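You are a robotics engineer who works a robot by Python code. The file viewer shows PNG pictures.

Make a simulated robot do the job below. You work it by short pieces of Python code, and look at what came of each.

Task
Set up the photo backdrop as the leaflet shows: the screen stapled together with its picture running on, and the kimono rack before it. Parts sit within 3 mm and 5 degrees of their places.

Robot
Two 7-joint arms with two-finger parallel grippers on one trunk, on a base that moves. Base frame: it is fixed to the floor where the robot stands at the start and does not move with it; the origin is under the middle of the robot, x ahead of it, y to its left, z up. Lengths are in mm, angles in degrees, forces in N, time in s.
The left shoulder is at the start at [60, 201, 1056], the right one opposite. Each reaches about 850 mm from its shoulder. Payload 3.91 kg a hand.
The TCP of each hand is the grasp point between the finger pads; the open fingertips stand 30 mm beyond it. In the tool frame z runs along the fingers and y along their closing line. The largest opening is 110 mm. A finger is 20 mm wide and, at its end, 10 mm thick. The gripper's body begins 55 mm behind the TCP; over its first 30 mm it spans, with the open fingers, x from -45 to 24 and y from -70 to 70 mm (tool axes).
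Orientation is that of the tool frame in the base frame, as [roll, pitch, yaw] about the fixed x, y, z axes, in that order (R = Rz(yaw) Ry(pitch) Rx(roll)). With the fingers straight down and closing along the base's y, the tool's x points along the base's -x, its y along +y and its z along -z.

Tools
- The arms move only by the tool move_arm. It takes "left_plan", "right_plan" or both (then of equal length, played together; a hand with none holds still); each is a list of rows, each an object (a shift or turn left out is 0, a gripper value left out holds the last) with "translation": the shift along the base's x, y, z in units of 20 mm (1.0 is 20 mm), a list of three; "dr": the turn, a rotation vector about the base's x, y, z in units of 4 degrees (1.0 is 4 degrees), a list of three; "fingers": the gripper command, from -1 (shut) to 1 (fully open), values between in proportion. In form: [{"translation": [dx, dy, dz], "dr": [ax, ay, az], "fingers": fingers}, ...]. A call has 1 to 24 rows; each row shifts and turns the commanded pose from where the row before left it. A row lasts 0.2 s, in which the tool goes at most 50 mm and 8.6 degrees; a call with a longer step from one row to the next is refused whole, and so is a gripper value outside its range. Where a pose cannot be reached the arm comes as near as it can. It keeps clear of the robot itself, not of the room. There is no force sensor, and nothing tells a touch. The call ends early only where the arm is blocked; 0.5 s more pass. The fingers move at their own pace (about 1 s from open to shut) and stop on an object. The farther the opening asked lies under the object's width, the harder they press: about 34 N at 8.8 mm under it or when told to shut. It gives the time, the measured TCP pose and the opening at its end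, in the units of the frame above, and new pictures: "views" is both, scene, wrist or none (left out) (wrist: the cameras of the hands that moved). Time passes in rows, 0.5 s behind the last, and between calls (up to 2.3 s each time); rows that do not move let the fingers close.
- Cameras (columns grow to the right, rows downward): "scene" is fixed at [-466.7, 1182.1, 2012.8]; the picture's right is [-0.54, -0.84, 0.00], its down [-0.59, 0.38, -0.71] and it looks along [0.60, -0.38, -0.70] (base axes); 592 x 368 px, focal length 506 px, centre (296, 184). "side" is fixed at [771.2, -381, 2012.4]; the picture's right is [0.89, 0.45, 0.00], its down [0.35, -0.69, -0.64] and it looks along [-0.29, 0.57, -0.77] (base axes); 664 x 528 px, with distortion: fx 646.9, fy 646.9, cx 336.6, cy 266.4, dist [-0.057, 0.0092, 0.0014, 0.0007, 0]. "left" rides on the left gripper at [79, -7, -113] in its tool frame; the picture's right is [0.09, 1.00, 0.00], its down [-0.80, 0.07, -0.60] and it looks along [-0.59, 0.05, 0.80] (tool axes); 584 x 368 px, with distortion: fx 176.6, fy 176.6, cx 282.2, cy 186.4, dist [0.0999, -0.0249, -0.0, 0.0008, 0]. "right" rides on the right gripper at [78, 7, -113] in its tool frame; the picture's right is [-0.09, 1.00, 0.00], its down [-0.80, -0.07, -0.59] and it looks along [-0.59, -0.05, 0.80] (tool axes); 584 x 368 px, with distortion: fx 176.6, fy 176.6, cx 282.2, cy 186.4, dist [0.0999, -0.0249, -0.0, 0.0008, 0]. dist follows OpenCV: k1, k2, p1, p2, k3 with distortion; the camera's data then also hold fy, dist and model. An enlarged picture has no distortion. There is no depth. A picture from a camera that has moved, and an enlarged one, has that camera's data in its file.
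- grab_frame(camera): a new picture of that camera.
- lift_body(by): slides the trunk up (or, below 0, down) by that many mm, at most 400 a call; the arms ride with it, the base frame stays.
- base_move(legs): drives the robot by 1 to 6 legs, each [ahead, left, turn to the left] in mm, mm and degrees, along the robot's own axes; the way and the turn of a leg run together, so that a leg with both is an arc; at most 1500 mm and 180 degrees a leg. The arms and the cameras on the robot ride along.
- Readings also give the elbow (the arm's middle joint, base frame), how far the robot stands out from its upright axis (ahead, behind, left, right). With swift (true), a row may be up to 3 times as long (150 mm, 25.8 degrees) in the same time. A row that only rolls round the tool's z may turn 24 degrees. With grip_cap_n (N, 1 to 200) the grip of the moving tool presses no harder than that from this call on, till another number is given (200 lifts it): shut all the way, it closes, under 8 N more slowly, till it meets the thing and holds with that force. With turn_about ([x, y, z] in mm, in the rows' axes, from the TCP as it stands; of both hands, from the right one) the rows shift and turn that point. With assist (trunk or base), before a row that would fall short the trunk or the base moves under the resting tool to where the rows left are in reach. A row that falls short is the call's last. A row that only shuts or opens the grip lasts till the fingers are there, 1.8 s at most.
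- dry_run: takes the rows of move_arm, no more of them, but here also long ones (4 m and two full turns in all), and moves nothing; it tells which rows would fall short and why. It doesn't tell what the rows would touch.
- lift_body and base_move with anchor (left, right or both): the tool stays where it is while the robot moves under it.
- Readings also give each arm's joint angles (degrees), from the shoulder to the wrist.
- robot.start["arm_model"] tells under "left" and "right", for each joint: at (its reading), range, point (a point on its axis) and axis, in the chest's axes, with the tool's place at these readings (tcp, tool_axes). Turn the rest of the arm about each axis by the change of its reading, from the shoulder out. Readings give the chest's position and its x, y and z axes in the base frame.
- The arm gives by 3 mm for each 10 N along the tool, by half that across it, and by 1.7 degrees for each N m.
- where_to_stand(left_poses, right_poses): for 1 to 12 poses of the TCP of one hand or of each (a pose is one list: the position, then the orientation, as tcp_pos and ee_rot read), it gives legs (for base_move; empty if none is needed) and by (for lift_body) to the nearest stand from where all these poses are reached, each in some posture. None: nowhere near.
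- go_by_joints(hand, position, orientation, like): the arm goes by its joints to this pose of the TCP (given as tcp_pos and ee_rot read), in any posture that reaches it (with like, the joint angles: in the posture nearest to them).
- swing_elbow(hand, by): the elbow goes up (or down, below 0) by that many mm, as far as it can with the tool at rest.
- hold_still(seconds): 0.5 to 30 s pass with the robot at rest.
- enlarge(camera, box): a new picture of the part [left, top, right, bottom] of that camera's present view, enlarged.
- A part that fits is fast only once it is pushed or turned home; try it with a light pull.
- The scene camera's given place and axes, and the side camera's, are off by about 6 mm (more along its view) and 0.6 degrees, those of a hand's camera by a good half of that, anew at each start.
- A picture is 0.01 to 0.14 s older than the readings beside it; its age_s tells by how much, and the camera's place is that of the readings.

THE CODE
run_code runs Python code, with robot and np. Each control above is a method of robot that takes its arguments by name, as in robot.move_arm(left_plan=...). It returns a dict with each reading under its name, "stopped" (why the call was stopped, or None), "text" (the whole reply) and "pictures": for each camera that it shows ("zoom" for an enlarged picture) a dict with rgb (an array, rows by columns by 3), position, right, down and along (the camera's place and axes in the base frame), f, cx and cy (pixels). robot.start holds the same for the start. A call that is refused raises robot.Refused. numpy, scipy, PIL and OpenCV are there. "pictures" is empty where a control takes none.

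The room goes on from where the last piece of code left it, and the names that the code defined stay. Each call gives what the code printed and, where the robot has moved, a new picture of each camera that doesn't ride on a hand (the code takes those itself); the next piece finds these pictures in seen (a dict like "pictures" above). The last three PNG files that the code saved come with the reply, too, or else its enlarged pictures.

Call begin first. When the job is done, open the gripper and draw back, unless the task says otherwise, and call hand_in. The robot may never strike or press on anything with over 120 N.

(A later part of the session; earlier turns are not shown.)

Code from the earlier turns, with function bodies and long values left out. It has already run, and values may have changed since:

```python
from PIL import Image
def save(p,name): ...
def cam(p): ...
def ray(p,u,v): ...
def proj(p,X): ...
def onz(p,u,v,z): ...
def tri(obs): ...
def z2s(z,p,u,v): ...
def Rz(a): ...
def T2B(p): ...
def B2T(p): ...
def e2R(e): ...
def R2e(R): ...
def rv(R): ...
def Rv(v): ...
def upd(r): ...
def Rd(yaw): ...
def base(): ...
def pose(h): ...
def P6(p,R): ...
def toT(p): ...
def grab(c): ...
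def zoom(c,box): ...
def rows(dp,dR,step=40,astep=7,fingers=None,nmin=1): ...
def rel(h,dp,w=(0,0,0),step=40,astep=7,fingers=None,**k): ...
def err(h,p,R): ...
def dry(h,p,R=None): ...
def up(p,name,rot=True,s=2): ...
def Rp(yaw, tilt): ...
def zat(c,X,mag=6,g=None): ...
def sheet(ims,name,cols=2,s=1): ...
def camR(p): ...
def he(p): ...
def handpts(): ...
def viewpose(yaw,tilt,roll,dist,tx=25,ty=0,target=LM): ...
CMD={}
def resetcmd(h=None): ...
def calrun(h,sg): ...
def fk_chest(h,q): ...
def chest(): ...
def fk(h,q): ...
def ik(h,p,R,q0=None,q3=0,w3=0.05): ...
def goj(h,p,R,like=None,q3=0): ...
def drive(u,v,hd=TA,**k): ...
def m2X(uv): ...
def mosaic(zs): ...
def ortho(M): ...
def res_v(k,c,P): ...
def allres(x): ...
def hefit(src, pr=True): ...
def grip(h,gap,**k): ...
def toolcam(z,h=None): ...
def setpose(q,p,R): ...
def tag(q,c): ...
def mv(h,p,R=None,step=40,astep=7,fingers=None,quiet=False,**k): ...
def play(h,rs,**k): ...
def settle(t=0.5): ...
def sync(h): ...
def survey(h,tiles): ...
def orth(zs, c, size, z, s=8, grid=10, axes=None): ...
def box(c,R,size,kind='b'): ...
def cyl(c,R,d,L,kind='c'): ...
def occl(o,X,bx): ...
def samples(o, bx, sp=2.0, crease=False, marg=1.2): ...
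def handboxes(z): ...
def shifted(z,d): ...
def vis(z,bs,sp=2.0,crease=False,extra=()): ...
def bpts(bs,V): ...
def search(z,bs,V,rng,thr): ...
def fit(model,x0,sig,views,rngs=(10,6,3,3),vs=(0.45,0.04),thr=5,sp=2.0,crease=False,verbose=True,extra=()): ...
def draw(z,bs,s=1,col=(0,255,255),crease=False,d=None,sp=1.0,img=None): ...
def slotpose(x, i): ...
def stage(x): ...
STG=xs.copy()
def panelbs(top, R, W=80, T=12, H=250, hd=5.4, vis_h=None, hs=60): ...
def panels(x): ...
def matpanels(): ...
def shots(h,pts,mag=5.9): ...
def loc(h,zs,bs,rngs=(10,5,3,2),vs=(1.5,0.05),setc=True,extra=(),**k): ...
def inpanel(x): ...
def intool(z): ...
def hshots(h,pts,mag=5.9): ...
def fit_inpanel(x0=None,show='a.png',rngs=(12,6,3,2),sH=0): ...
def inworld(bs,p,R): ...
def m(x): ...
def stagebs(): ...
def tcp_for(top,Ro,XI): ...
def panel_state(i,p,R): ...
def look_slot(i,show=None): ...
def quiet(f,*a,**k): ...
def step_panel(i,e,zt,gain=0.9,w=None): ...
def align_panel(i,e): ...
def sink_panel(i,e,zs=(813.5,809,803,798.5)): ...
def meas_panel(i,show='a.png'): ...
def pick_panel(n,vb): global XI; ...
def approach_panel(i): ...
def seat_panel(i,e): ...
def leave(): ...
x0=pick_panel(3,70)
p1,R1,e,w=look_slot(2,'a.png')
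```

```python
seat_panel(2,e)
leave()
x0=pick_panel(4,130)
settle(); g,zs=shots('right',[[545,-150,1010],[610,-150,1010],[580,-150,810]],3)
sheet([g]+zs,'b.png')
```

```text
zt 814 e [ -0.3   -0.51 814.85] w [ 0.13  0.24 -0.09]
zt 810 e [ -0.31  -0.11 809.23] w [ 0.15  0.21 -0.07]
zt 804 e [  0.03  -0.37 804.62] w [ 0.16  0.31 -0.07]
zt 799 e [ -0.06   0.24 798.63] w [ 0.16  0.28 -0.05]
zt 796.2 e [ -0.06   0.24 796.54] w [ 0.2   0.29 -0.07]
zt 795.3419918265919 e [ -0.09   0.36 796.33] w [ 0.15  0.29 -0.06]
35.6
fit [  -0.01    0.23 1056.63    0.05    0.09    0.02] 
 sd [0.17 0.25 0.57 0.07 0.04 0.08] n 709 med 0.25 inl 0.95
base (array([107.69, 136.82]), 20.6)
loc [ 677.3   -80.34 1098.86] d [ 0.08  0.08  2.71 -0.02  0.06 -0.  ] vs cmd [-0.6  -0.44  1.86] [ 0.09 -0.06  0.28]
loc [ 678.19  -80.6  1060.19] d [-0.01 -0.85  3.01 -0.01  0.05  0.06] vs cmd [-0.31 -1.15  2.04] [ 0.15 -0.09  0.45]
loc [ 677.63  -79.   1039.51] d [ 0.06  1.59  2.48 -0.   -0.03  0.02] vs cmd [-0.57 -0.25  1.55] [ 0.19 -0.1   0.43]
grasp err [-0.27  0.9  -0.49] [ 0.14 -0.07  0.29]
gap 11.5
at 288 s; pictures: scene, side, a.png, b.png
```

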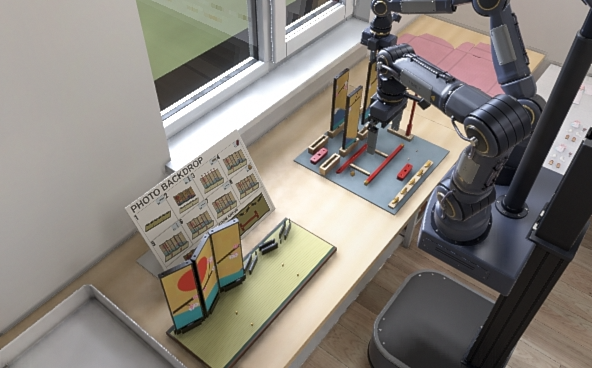

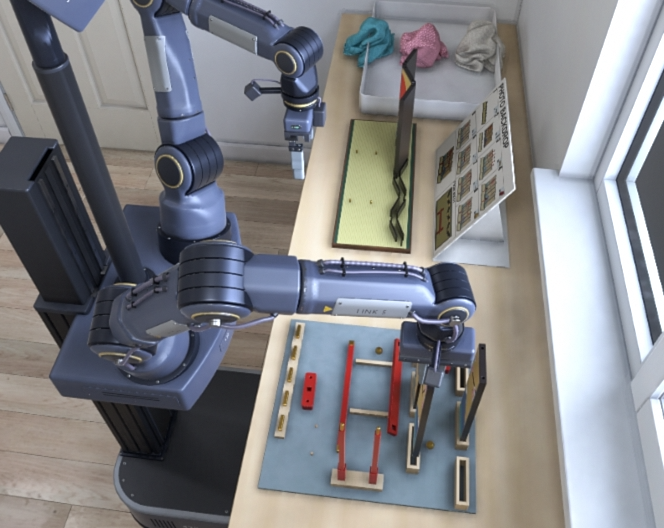

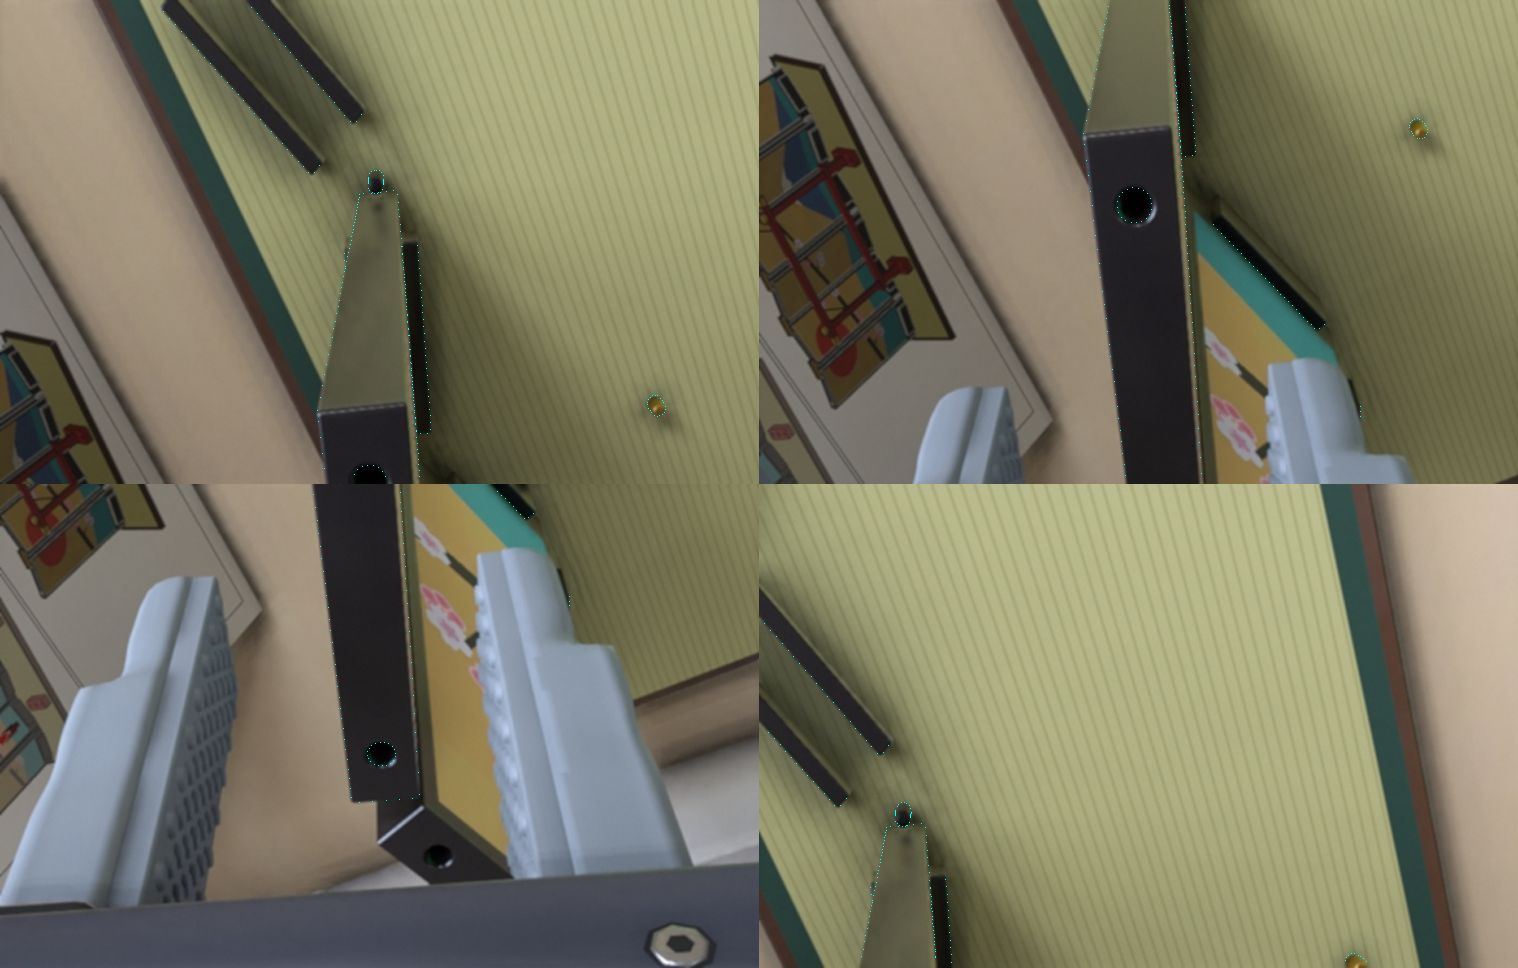

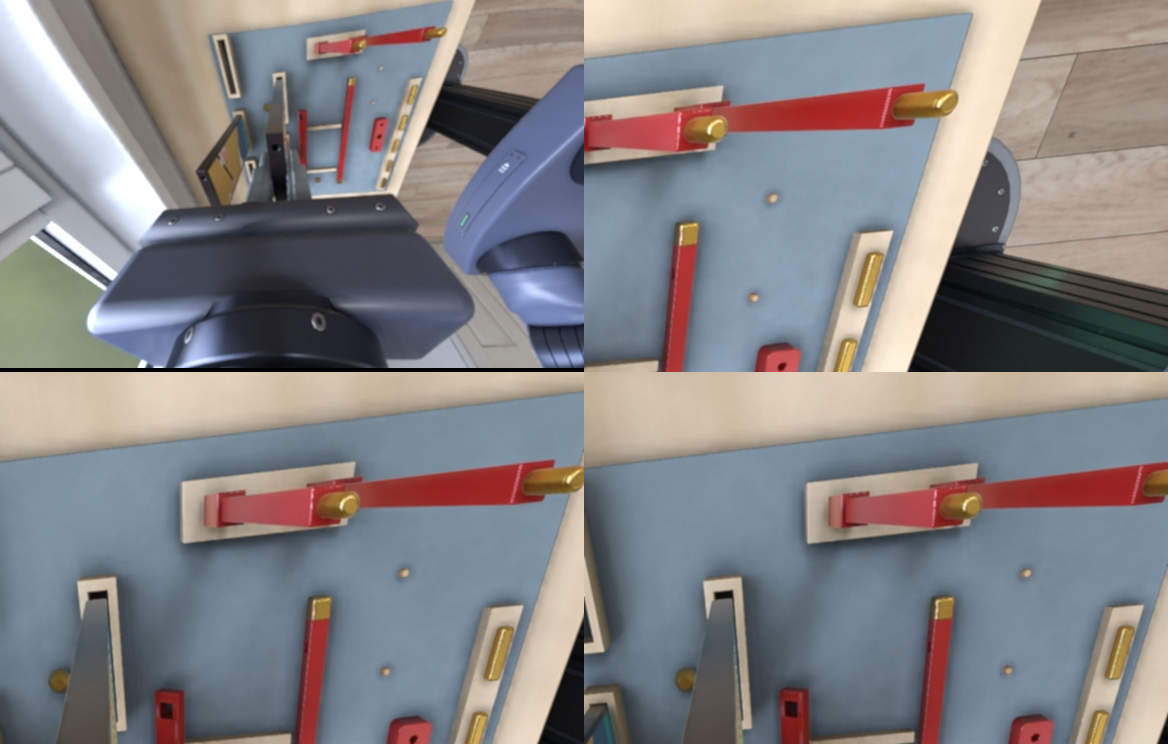

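```python
print(onz(zs[1],225,137,845),onz(zs[1],182,110,800),onz(zs[1],183,171,800))
mv('right',[640,-72,1112],Rp(90,0),step=12,quiet=True); mv('right',[520,20,1120],Rp(90,0),step=25,quiet=True); settle()
XI=fit_inpanel(x0,show='b.png')
e=approach_panel(3)
p1,R1,e,w=align_panel(3,e)
p1,R1,e,w=step_panel(3,e,817.0,gain=0.5)
p1,R1,e,w=look_slot(3,'a.png')
```

```text
[ 604.49 -155.81  845.  ] [ 622.61 -170.46  800.  ] [ 622.31 -140.47  800.  ]
fit [  1.03   0.15  -9.25  -0.15  -0.     0.12 260.    79.6   11.72] 
 sd [0.44 0.13 1.06 0.09 0.03 0.13 0.   0.   0.14] n 132 med 0.30 inl 0.95
base (array([103.85, 746.4 ]), 20.6)
[  0.3   -9.39 835.59] [ 0.04  0.03 -0.24]
[  0.01  -3.67 830.99] [-0.02 -0.   -0.25]
[ -0.68  -0.96 826.97] [0.   0.02 0.27]
zt 825.3682690845263 e [  0.17  -0.08 824.97] w [-0.01  0.01  0.24]
zt 823.3703787781584 e [  0.18   0.31 822.86] w [0.   0.05 0.22]
zt 821.2578474887681 e [  0.1   -0.5  821.59] w [0.02 0.   0.22]
zt 820.6 e [ -0.04   0.16 820.91] w [-0.01  0.02  0.22]
zt 817.0 e [  0.12   0.32 816.71] w [0.   0.02 0.24]
loc [ 605.02  659.51 1067.45] d [ 0.12  0.73  0.61  0.01 -0.   -0.  ] vs cmd [-0.01  0.79 -0.52] [0.02 0.05 0.13]
  bottom in slot frame [  0.01   0.47 816.7 ] rot [0.01 0.03 0.28]
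at 308 s; pictures: scene, side, b.png, a.png
```

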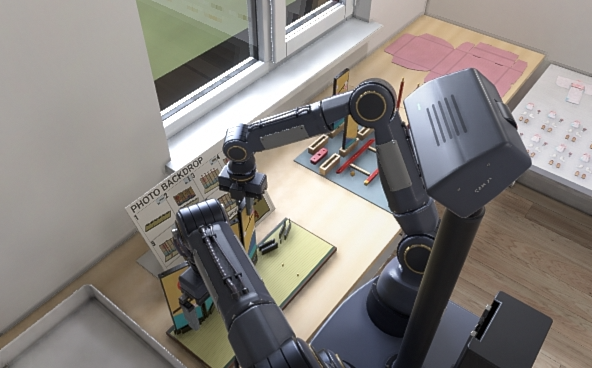

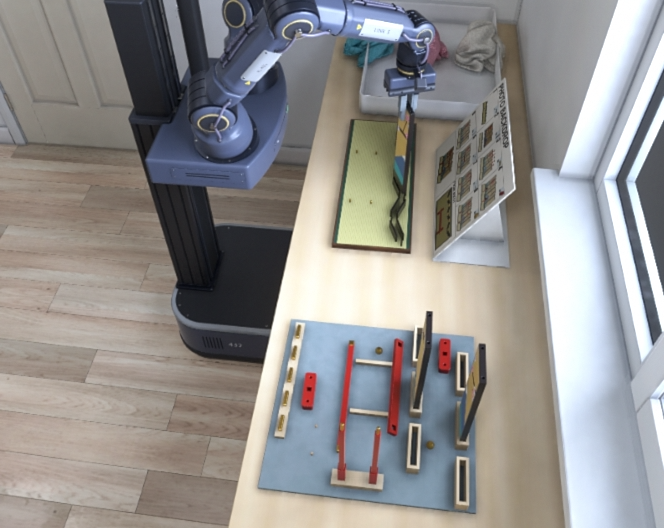

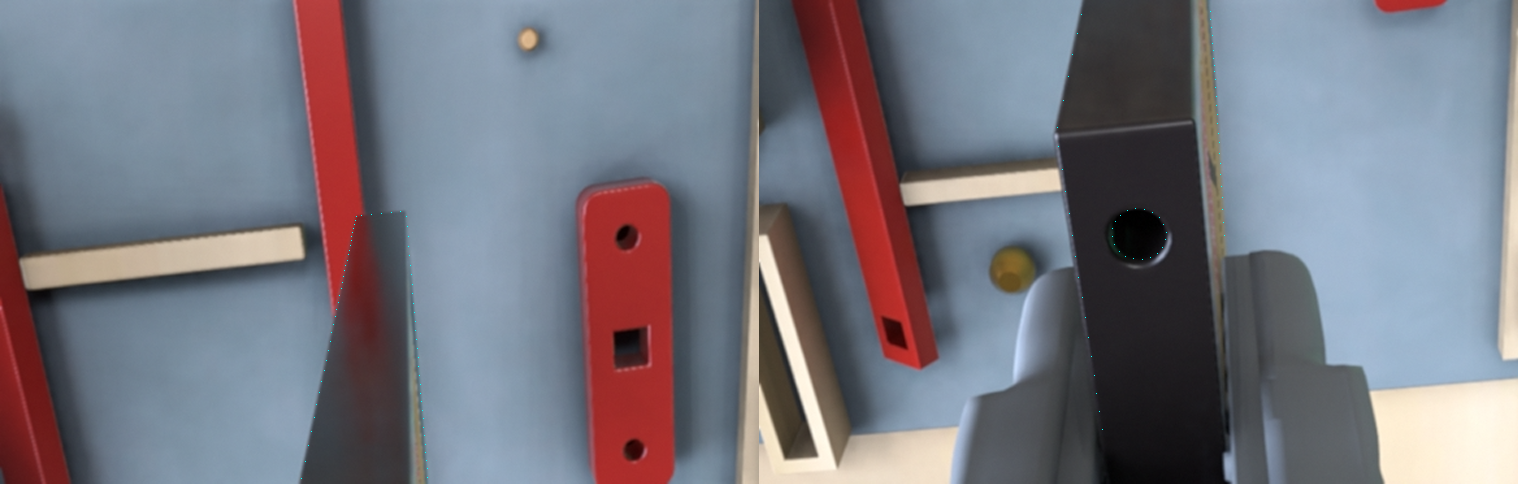

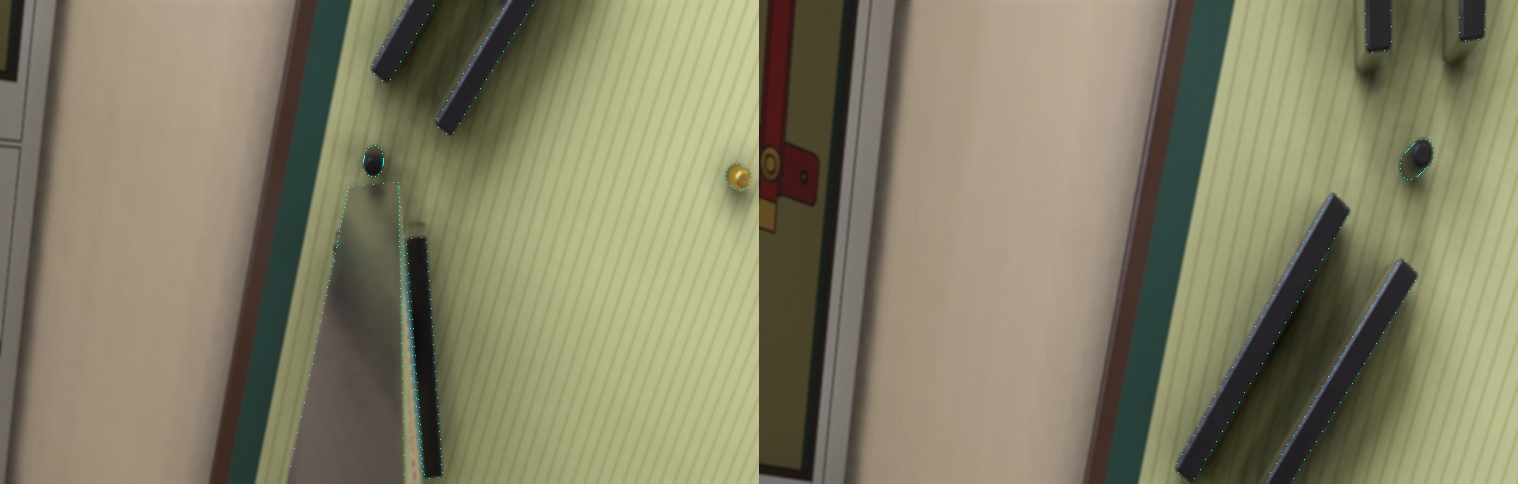

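```python
seat_panel(3,e)
leave()
x0=pick_panel(5,170)
mv('right',[725,-70,1112],Rp(90,0),step=20,quiet=True); mv('right',[635,-70,1115],Rp(90,0),step=20,quiet=True); mv('right',[520,40,1120],Rp(90,0),step=25,quiet=True); settle()
XI=fit_inpanel(x0,show='b.png')
e=approach_panel(4)
p1,R1,e,w=align_panel(4,e)
p1,R1,e,w=step_panel(4,e,817.0,gain=0.5)
p1,R1,e,w=look_slot(4,'c.png')
```

```text
zt 814 e [  0.13   0.02 813.83] w [0.   0.05 0.27]
zt 810 e [  0.25  -0.48 810.9 ] w [-0.    0.08  0.19]
zt 804 e [  0.29  -0.09 803.9 ] w [-0.02  0.1   0.16]
zt 799 e [  0.11  -0.18 799.48] w [-0.02  0.04  0.28]
zt 796.2 e [ -0.16  -0.38 795.77] w [ 0.01 -0.01  0.18]
zt 794.5701245116993 e [ -0.21   0.28 794.97] w [0.01 0.01 0.22]
zt 793.9656911549843 e [ -0.21   0.28 794.85] w [0.07 0.03 0.23]
Traceback (most recent call last):
  File "code50", line 2, in <module>
    seat_panel(3,e)
    ~~~~~~~~~~^^^^^
  File "code45", line 7, in seat_panel
    if abs(e[2]-796.4)>1.3: raise RuntimeError('not seated')
                            ^^^^^^^^^^^^^^^^^^^^^^^^^^^^^^^^
RuntimeError: not seated
at 315 s; pictures: scene, side, 1021_zoom.png, 1022_zoom.png, 1023_zoom.png
```

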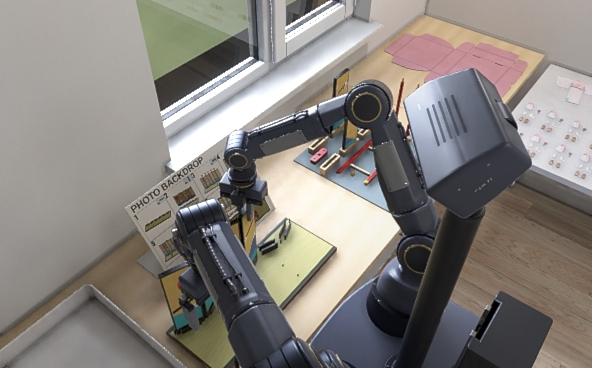

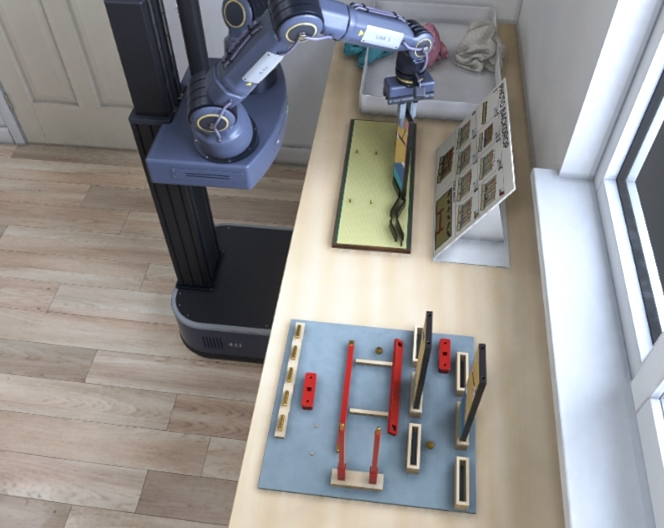

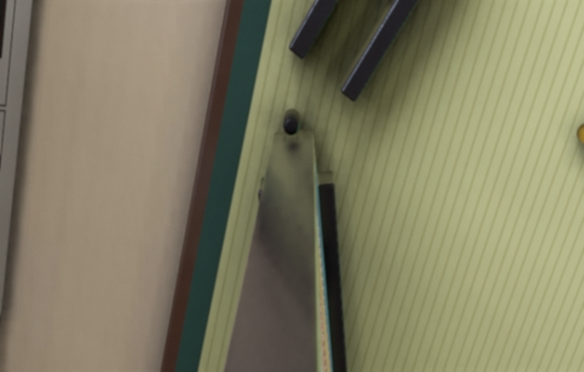

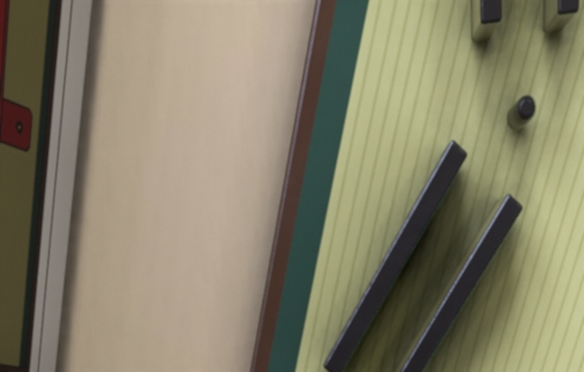

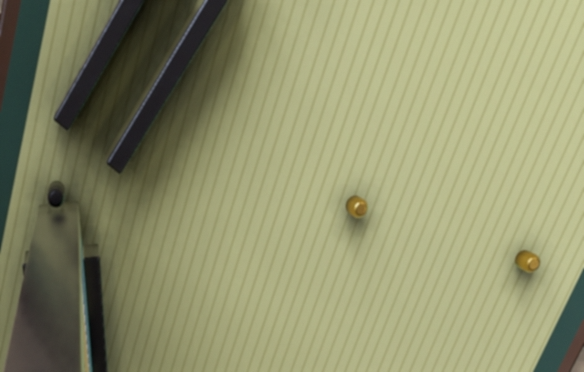

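```python
def seat_panel(i,e):
    p1,R1,e,w=sink_panel(i,e,(814,810,804,799))
    p1,R1,e,w=step_panel(i,e,796.2,gain=0.3)
    z0=e[2]; p1,R1,e,w=step_panel(i,e,e[2]-1.2,gain=0)
    if z0-e[2]>0.8: p1,R1,e,w=step_panel(i,e,e[2]-1.0,gain=0)
    if e[2]>797.9: raise RuntimeError('not seated')
    CMD['right']=[p1,R1]
    print(grip('right',36)); rel('right',[0,0,50],step=15)
    meas_panel(i)
print(grip('right',36)); rel('right',[0,0,50],step=15); meas_panel(3)
leave()
x0=pick_panel(5,170)
mv('right',[725,-70,1112],Rp(90,0),step=20,quiet=True); mv('right',[635,-70,1115],Rp(90,0),step=20,quiet=True); mv('right',[520,40,1120],Rp(90,0),step=25,quiet=True); settle()
XI=fit_inpanel(x0,show='b.png')
e=approach_panel(4)
p1,R1,e,w=align_panel(4,e)
p1,R1,e,w=step_panel(4,e,817.0,gain=0.5)
p1,R1,e,w=look_slot(4,'c.png')
```

```text
35.4
fit [  -0.16   -0.3  1056.22    0.05    0.09    0.02] 
 sd [0.18 0.25 0.5  0.08 0.05 0.08] n 706 med 0.42 inl 0.92
base (array([101.4 , 175.08]), 20.4)
loc [ 774.05  -19.53 1099.46] d [ 0.05  0.25  1.51  0.03 -0.    0.01] vs cmd [0.95 0.37 2.46] [-0.01  0.06 -0.23]
loc [ 772.32  -19.42 1058.27] d [ 0.33  0.56  1.06  0.04  0.01 -0.01] vs cmd [0.18 0.85 0.73] [-0.04  0.15  0.21]
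loc [ 772.75  -20.72 1040.58] d [ 1.16  0.28  0.99  0.05  0.03 -0.  ] vs cmd [-0.18  0.03  1.32] [-0.06  0.11  0.16]
grasp err [-0.35 -0.82  0.58] [-0.05  0.08  0.28]
gap 11.8
fit [ -0.54   0.18  -7.8   -0.17   0.08  -0.03 260.    79.6   11.69] 
 sd [0.45 0.13 1.04 0.09 0.03 0.14 0.   0.   0.14] n 133 med 0.30 inl 0.96
base (array([103.6 , 663.27]), 20.4)
[  1.16  -9.78 835.62] [ 0.2  -0.19  0.11]
[ -0.25  -4.27 830.43] [-0.28  0.17  0.14]
[ -0.76  -1.34 827.76] [-0.31  0.17  0.18]
zt 826.162448910134 e [  0.27  -0.57 825.51] w [-0.27  0.17  0.11]
zt 823.913407845427 e [ -0.51   0.04 824.12] w [-0.29  0.15  0.13]
zt 822.5226654685183 e [  0.42   0.76 822.21] w [-0.31  0.14  0.16]
zt 820.6143627506505 e [  0.03  -0.58 820.79] w [-0.24  0.14  0.13]
zt 820.6 e [ -0.02  -0.54 820.76] w [-0.24  0.15  0.14]
zt 820.6 e [  0.05   0.79 820.67] w [-0.31  0.17  0.11]
zt 820.6 e [ -0.14  -0.28 819.84] w [-0.25  0.18  0.16]
zt 817.0 e [  0.19  -0.39 817.85] w [-0.28  0.17  0.15]
loc [ 607.54  577.23 1070.08] d [-0.1   1.13  0.57  0.02 -0.    0.  ] vs cmd [ 0.57 -0.83  0.08] [-0.14  0.11  0.22]
  bottom in slot frame [  0.17  -0.34 817.88] rot [-0.28  0.17  0.15]
at 355 s; pictures: scene, side, a.png, b.png, c.png
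```

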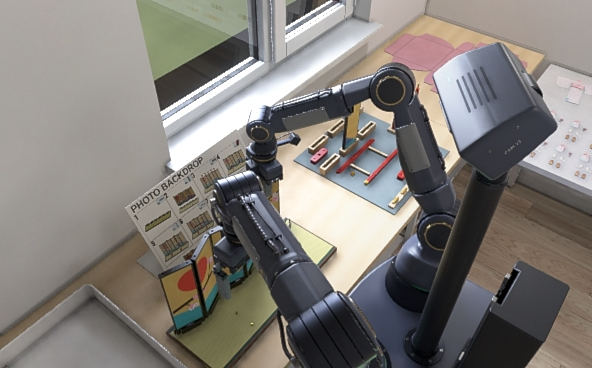

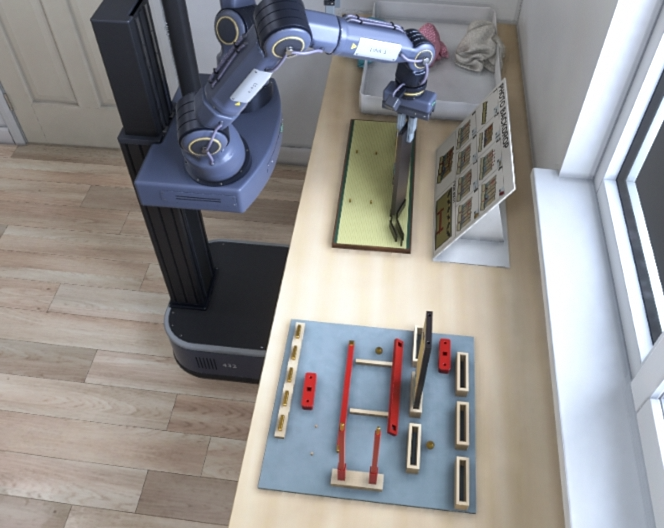

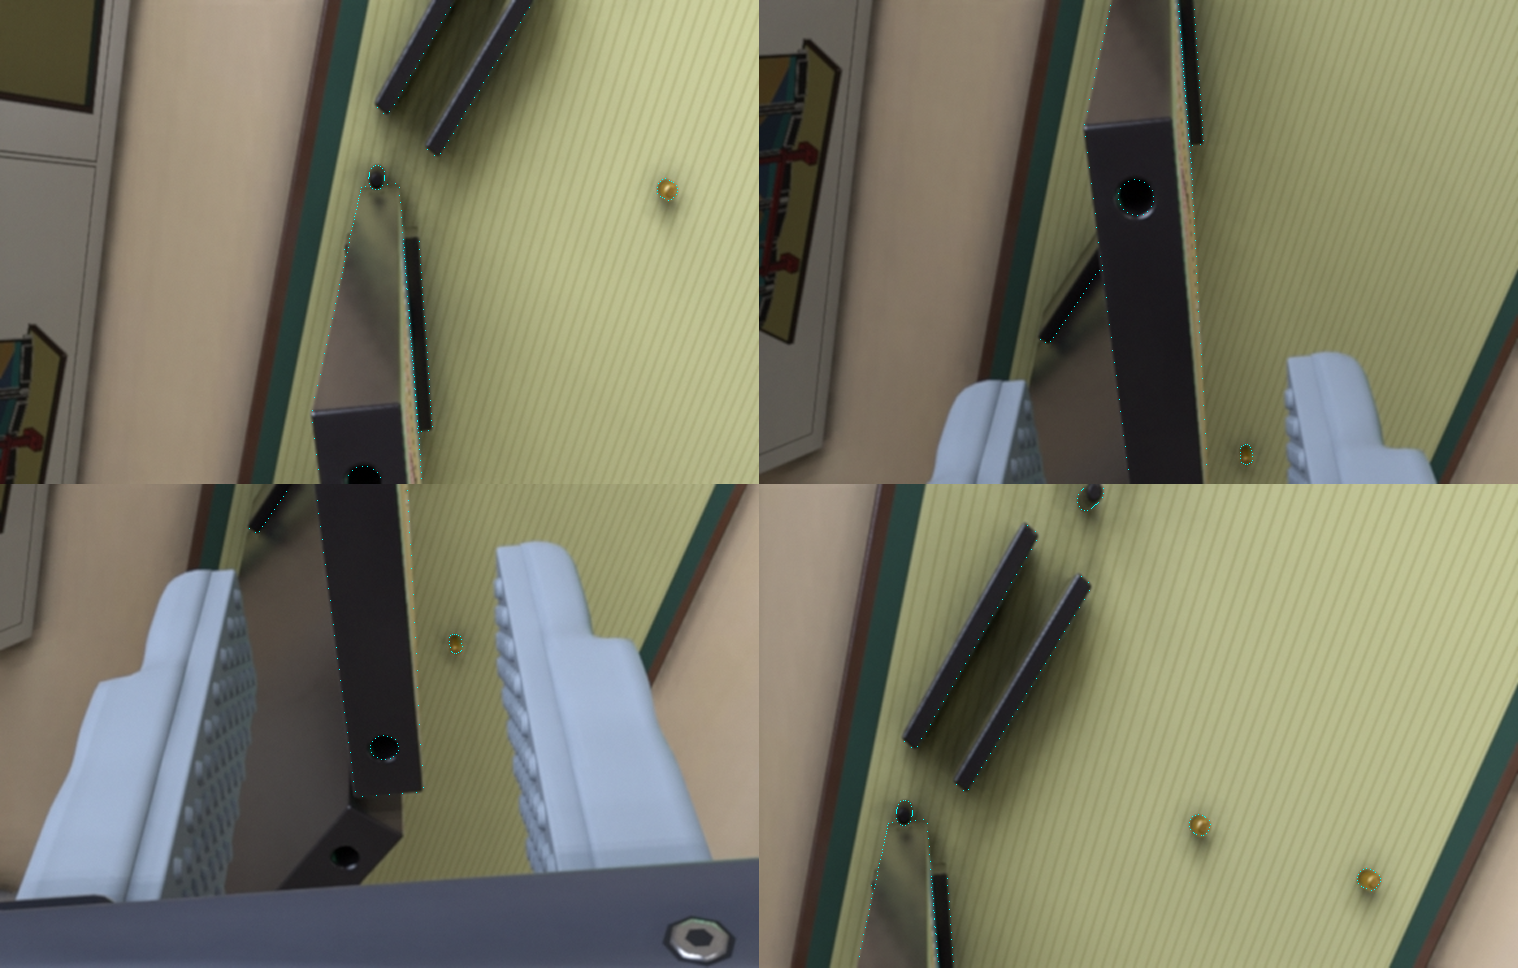

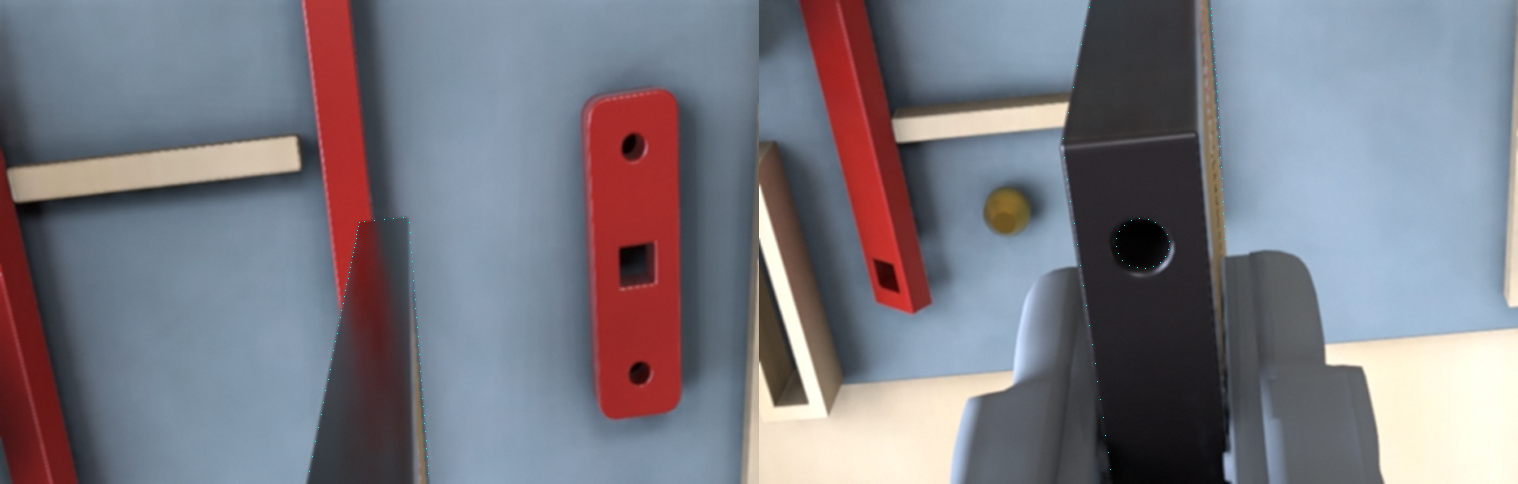

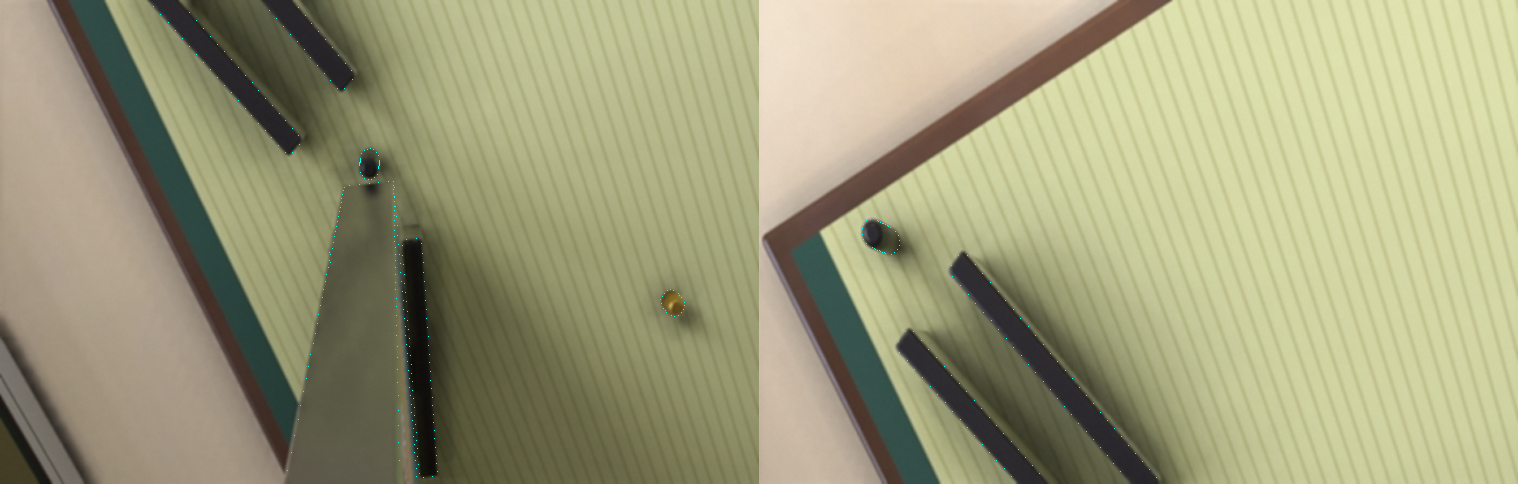

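```python
def look_slot(i,show=None):
    settle(); c,a=slotpose(STG,i); R=Rz(a)
    g,zs=shots('right',[c+R@[0,-30,820],c+R@[0,-115,815],c+R@[-70,-40,800]] if i<5 else [c+R@[0,-30,820],c+R@[-55,130,800],c+R@[0,65,815]],5.9)
    ex_=[(b[0],b[1],b[2]+1.0,'o') for b in inworld(inpanel(XI),g['tp'],g['tR'])[:1]]
    p,Rr=loc('right',zs,stagebs(),rngs=(8,4,2),vs=(0.8,0.04),crease=True,extra=ex_,setc=False)
    e,w=panel_state(i,p,Rr); print('  bottom in slot frame',e,'rot',w)
    if show: sheet([draw(z,stagebs()+inworld(inpanel(XI),p,Rr),1.3,crease=True,sp=2) for z in zs[:2]],show)
    return p,Rr,e,w
seat_panel(4,e)
leave()
x0=pick_panel(6,240)
mv('right',[520,120,1120],Rp(90,0),step=25,quiet=True); settle()
XI=fit_inpanel(x0,show='b.png')
e=approach_panel(5)
p1,R1,e,w=look_slot(5,'c.png')
```

```text
zt 814 e [ -0.36   0.04 814.12] w [-0.22  0.15  0.15]
zt 810 e [ -0.17  -0.27 809.5 ] w [-0.29  0.28  0.13]
zt 804 e [ -0.06   0.14 803.69] w [-0.28  0.26  0.12]
zt 799 e [ -0.02   0.26 798.87] w [-0.27  0.17  0.14]
zt 796.2 e [ -0.04   0.24 796.14] w [-0.23  0.25  0.12]
zt 794.9401213439799 e [  0.02   0.35 795.97] w [-0.23  0.17  0.12]
35.6
fit [  -0.22    0.09 1056.52    0.06    0.04    0.36] 
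 sd [0.18 0.25 0.55 0.08 0.04 0.08] n 735 med 0.26 inl 0.93
base (array([107.11, 237.27]), 20.4)
loc [ 678.63   40.87 1096.36] d [-0.33  1.5   0.94  0.03  0.   -0.01] vs cmd [ 0.83  0.77 -0.64] [ 0.04 -0.07 -0.18]
loc [ 678.8    39.55 1060.42] d [-0.09  0.97 -1.25  0.01 -0.01 -0.  ] vs cmd [ 1.83  0.22 -0.22] [ 0.08 -0.1  -0.32]
loc [ 677.07   40.49 1039.47] d [-0.55  1.02 -0.32 -0.    0.    0.01] vs cmd [ 1.11  0.61 -0.75] [ 0.09 -0.1  -0.33]
grasp err [-0.73  0.39 -0.53] [ 0.07 -0.07 -0.25]
gap 11.3
fit [  0.43   0.32  -8.45   0.07  -0.11  -0.03 260.    79.6   11.64] 
 sd [0.43 0.12 1.02 0.09 0.04 0.14 0.   0.   0.14] n 133 med 0.29 inl 0.83
base (array([ 90.8 , 588.33]), 20.2)
[ -0.73  -9.82 836.28] [ 0.04  0.21 -0.12]
[ -0.35  -2.65 830.66] [ 0.02  0.2  -0.16]
[ -0.27  -1.38 827.  ] [ 0.01  0.2  -0.15]
loc [ 608.68  495.74 1078.61] d [ 0.16  0.24 -0.21  0.   -0.01 -0.01] vs cmd [-0.03  0.42  0.5 ] [-0.08  0.32 -0.23]
  bottom in slot frame [ -0.26  -1.45 827.06] rot [ 0.01  0.2  -0.16]
at 392 s; pictures: scene, side, a.png, b.png, c.png
```

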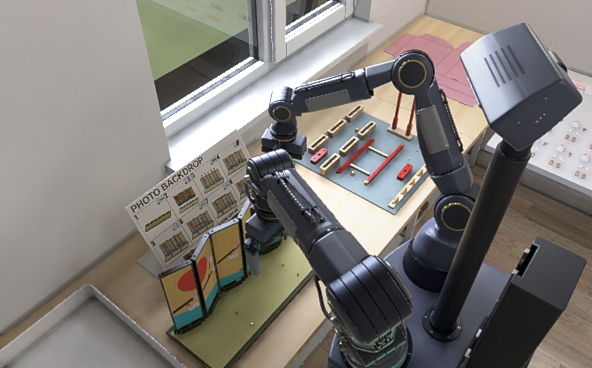

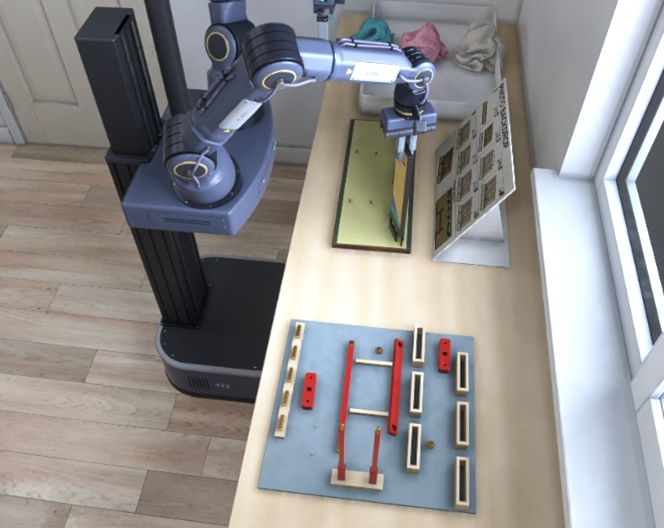

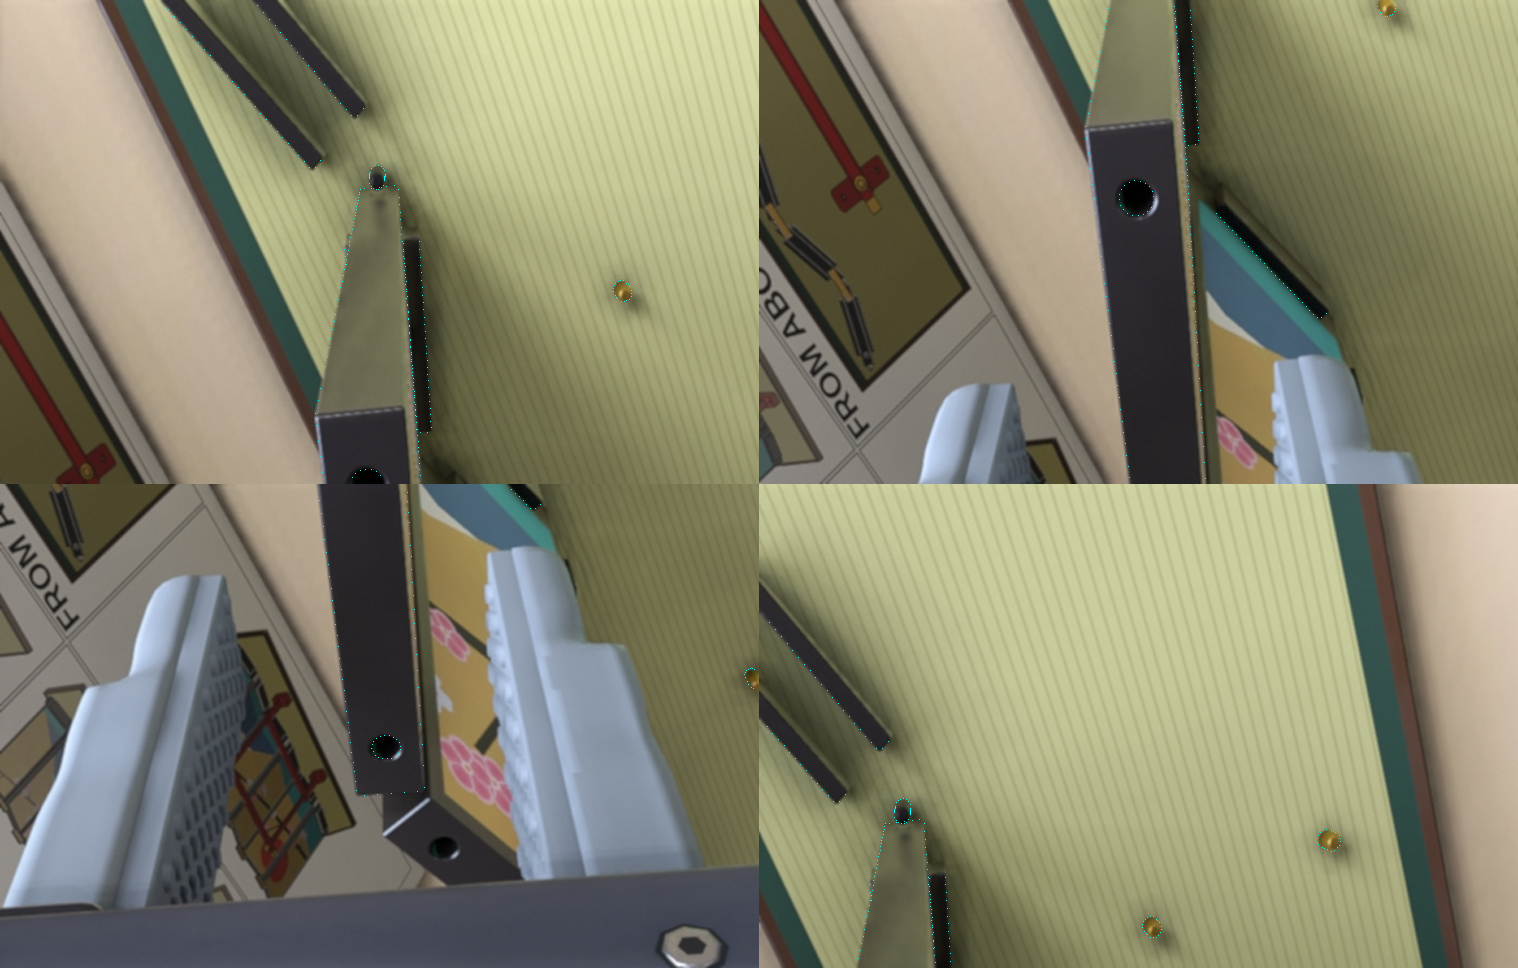

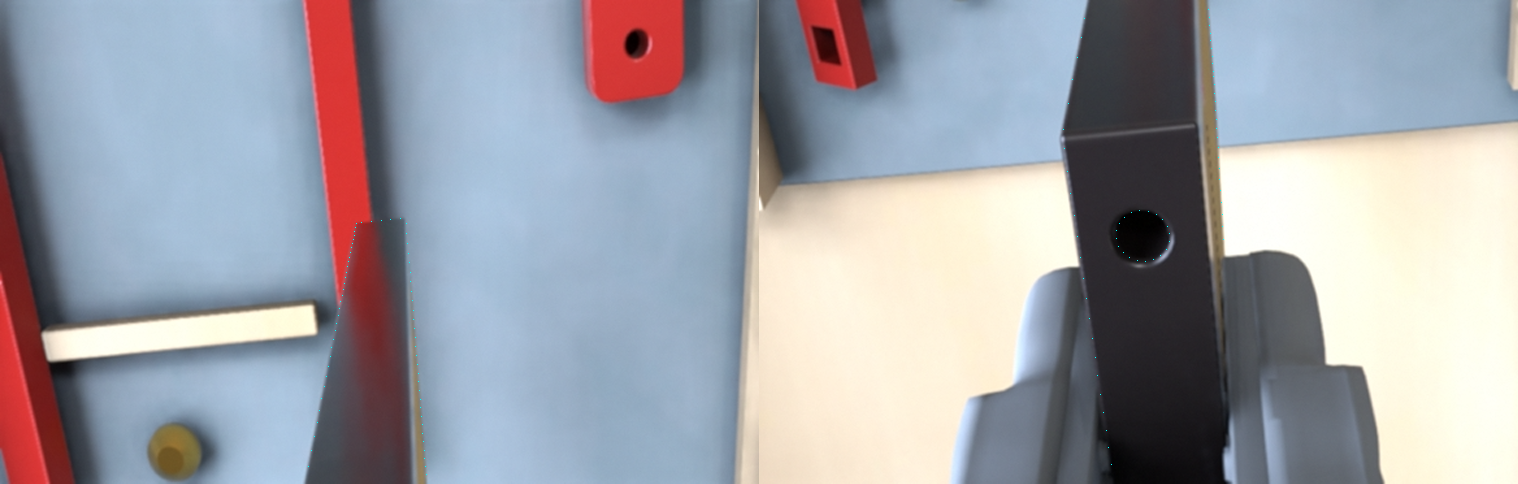

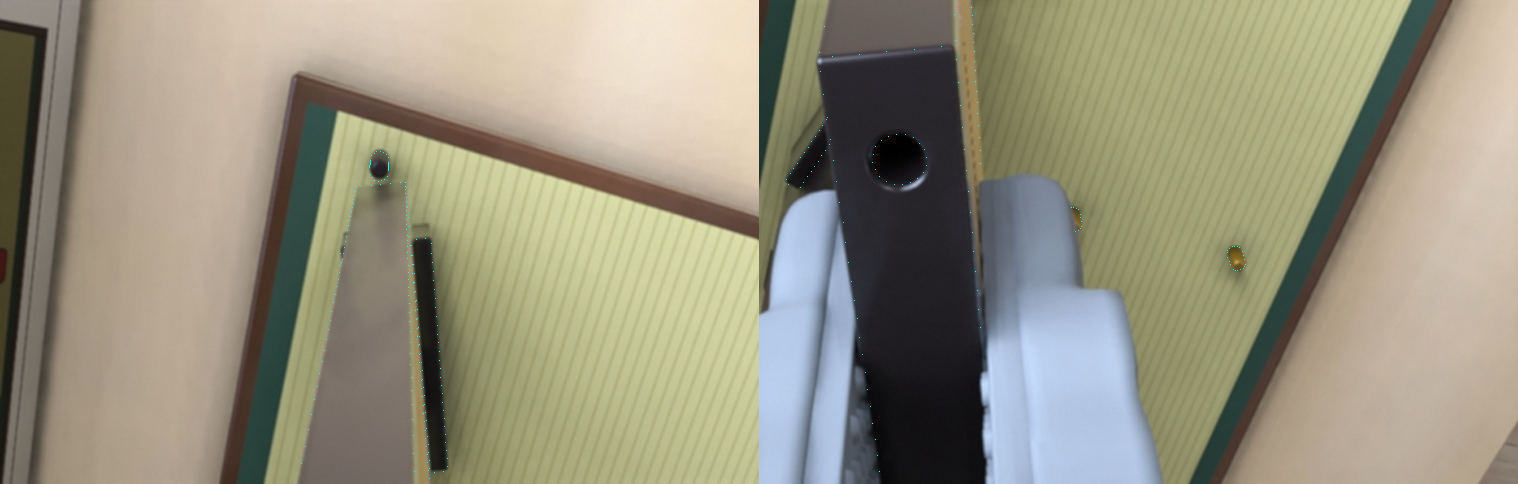

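```python
p1,R1,e,w=align_panel(5,e)
p1,R1,e,w=step_panel(5,e,817.0,gain=0.5)
if e[2]>818.7: raise RuntimeError('held')
seat_panel(5,e)
leave()
mv('left',[400,760,1130],Rp(0,25)); settle()
g,zs=shots('left',[[605,700,950]],1.9); Image.fromarray(zs[0]['rgb'][::-1,::-1]).resize((1168,736),Image.BICUBIC).save('b.png')
mv('left',[400,790,1200],Rp(0,0))
```

```text
zt 825.4612592328876 e [ -0.71   0.16 825.07] w [-0.01  0.16 -0.21]
zt 823.4700209895094 e [  0.47  -0.23 823.65] w [ 0.02  0.17 -0.12]
zt 822.0483069214109 e [  0.32   0.36 821.68] w [-0.    0.21 -0.18]
zt 820.6 e [ -0.3   -0.18 820.73] w [ 0.02  0.19 -0.1 ]
zt 820.6 e [ -0.28  -0.18 820.75] w [ 0.02  0.19 -0.1 ]
zt 820.6 e [  0.71  -0.29 820.71] w [ 0.02  0.2  -0.13]
zt 820.6 e [ -0.32  -0.01 819.84] w [-0.02  0.16 -0.16]
zt 820.6 e [ -0.19   0.39 821.24] w [ 0.    0.18 -0.16]
zt 817.0 e [  0.11   0.24 816.53] w [ 0.01  0.16 -0.17]
zt 814 e [  0.32   0.16 813.92] w [ 0.07 -0.03 -0.15]
zt 810 e [  0.63   0.2  810.05] w [ 0.08 -0.17 -0.19]
zt 804 e [  0.86   0.41 803.88] w [-0.03 -0.24 -0.13]
zt 799 e [  0.91   0.24 799.51] w [-0.02 -0.21 -0.14]
zt 796.2 e [  0.86   0.35 796.69] w [ 0.11 -0.22 -0.1 ]
zt 795.494419697463 e [  0.89   0.39 796.69] w [ 0.11 -0.21 -0.05]
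35.6
fit [   0.19    0.28 1056.45   -0.04    0.11    0.03] 
 sd [0.18 0.28 0.57 0.07 0.04 0.08] n 625 med 0.28 inl 0.96
left at [ 399.24  757.75 1128.2 ] err [-0.76 -2.25 -1.8 ] [ 0.18 -0.1  -0.12] q [-25. -14.   5. 136. -37.  50.  48.]
left at [ 399.47  787.89 1199.  ] err [-0.53 -2.11 -1.  ] [-0.3  0.2 -0.3] q [-24.  -6.  -2. 111. -19.  83.  24.]
at 416 s; pictures: scene, side, a.png, b.png
```

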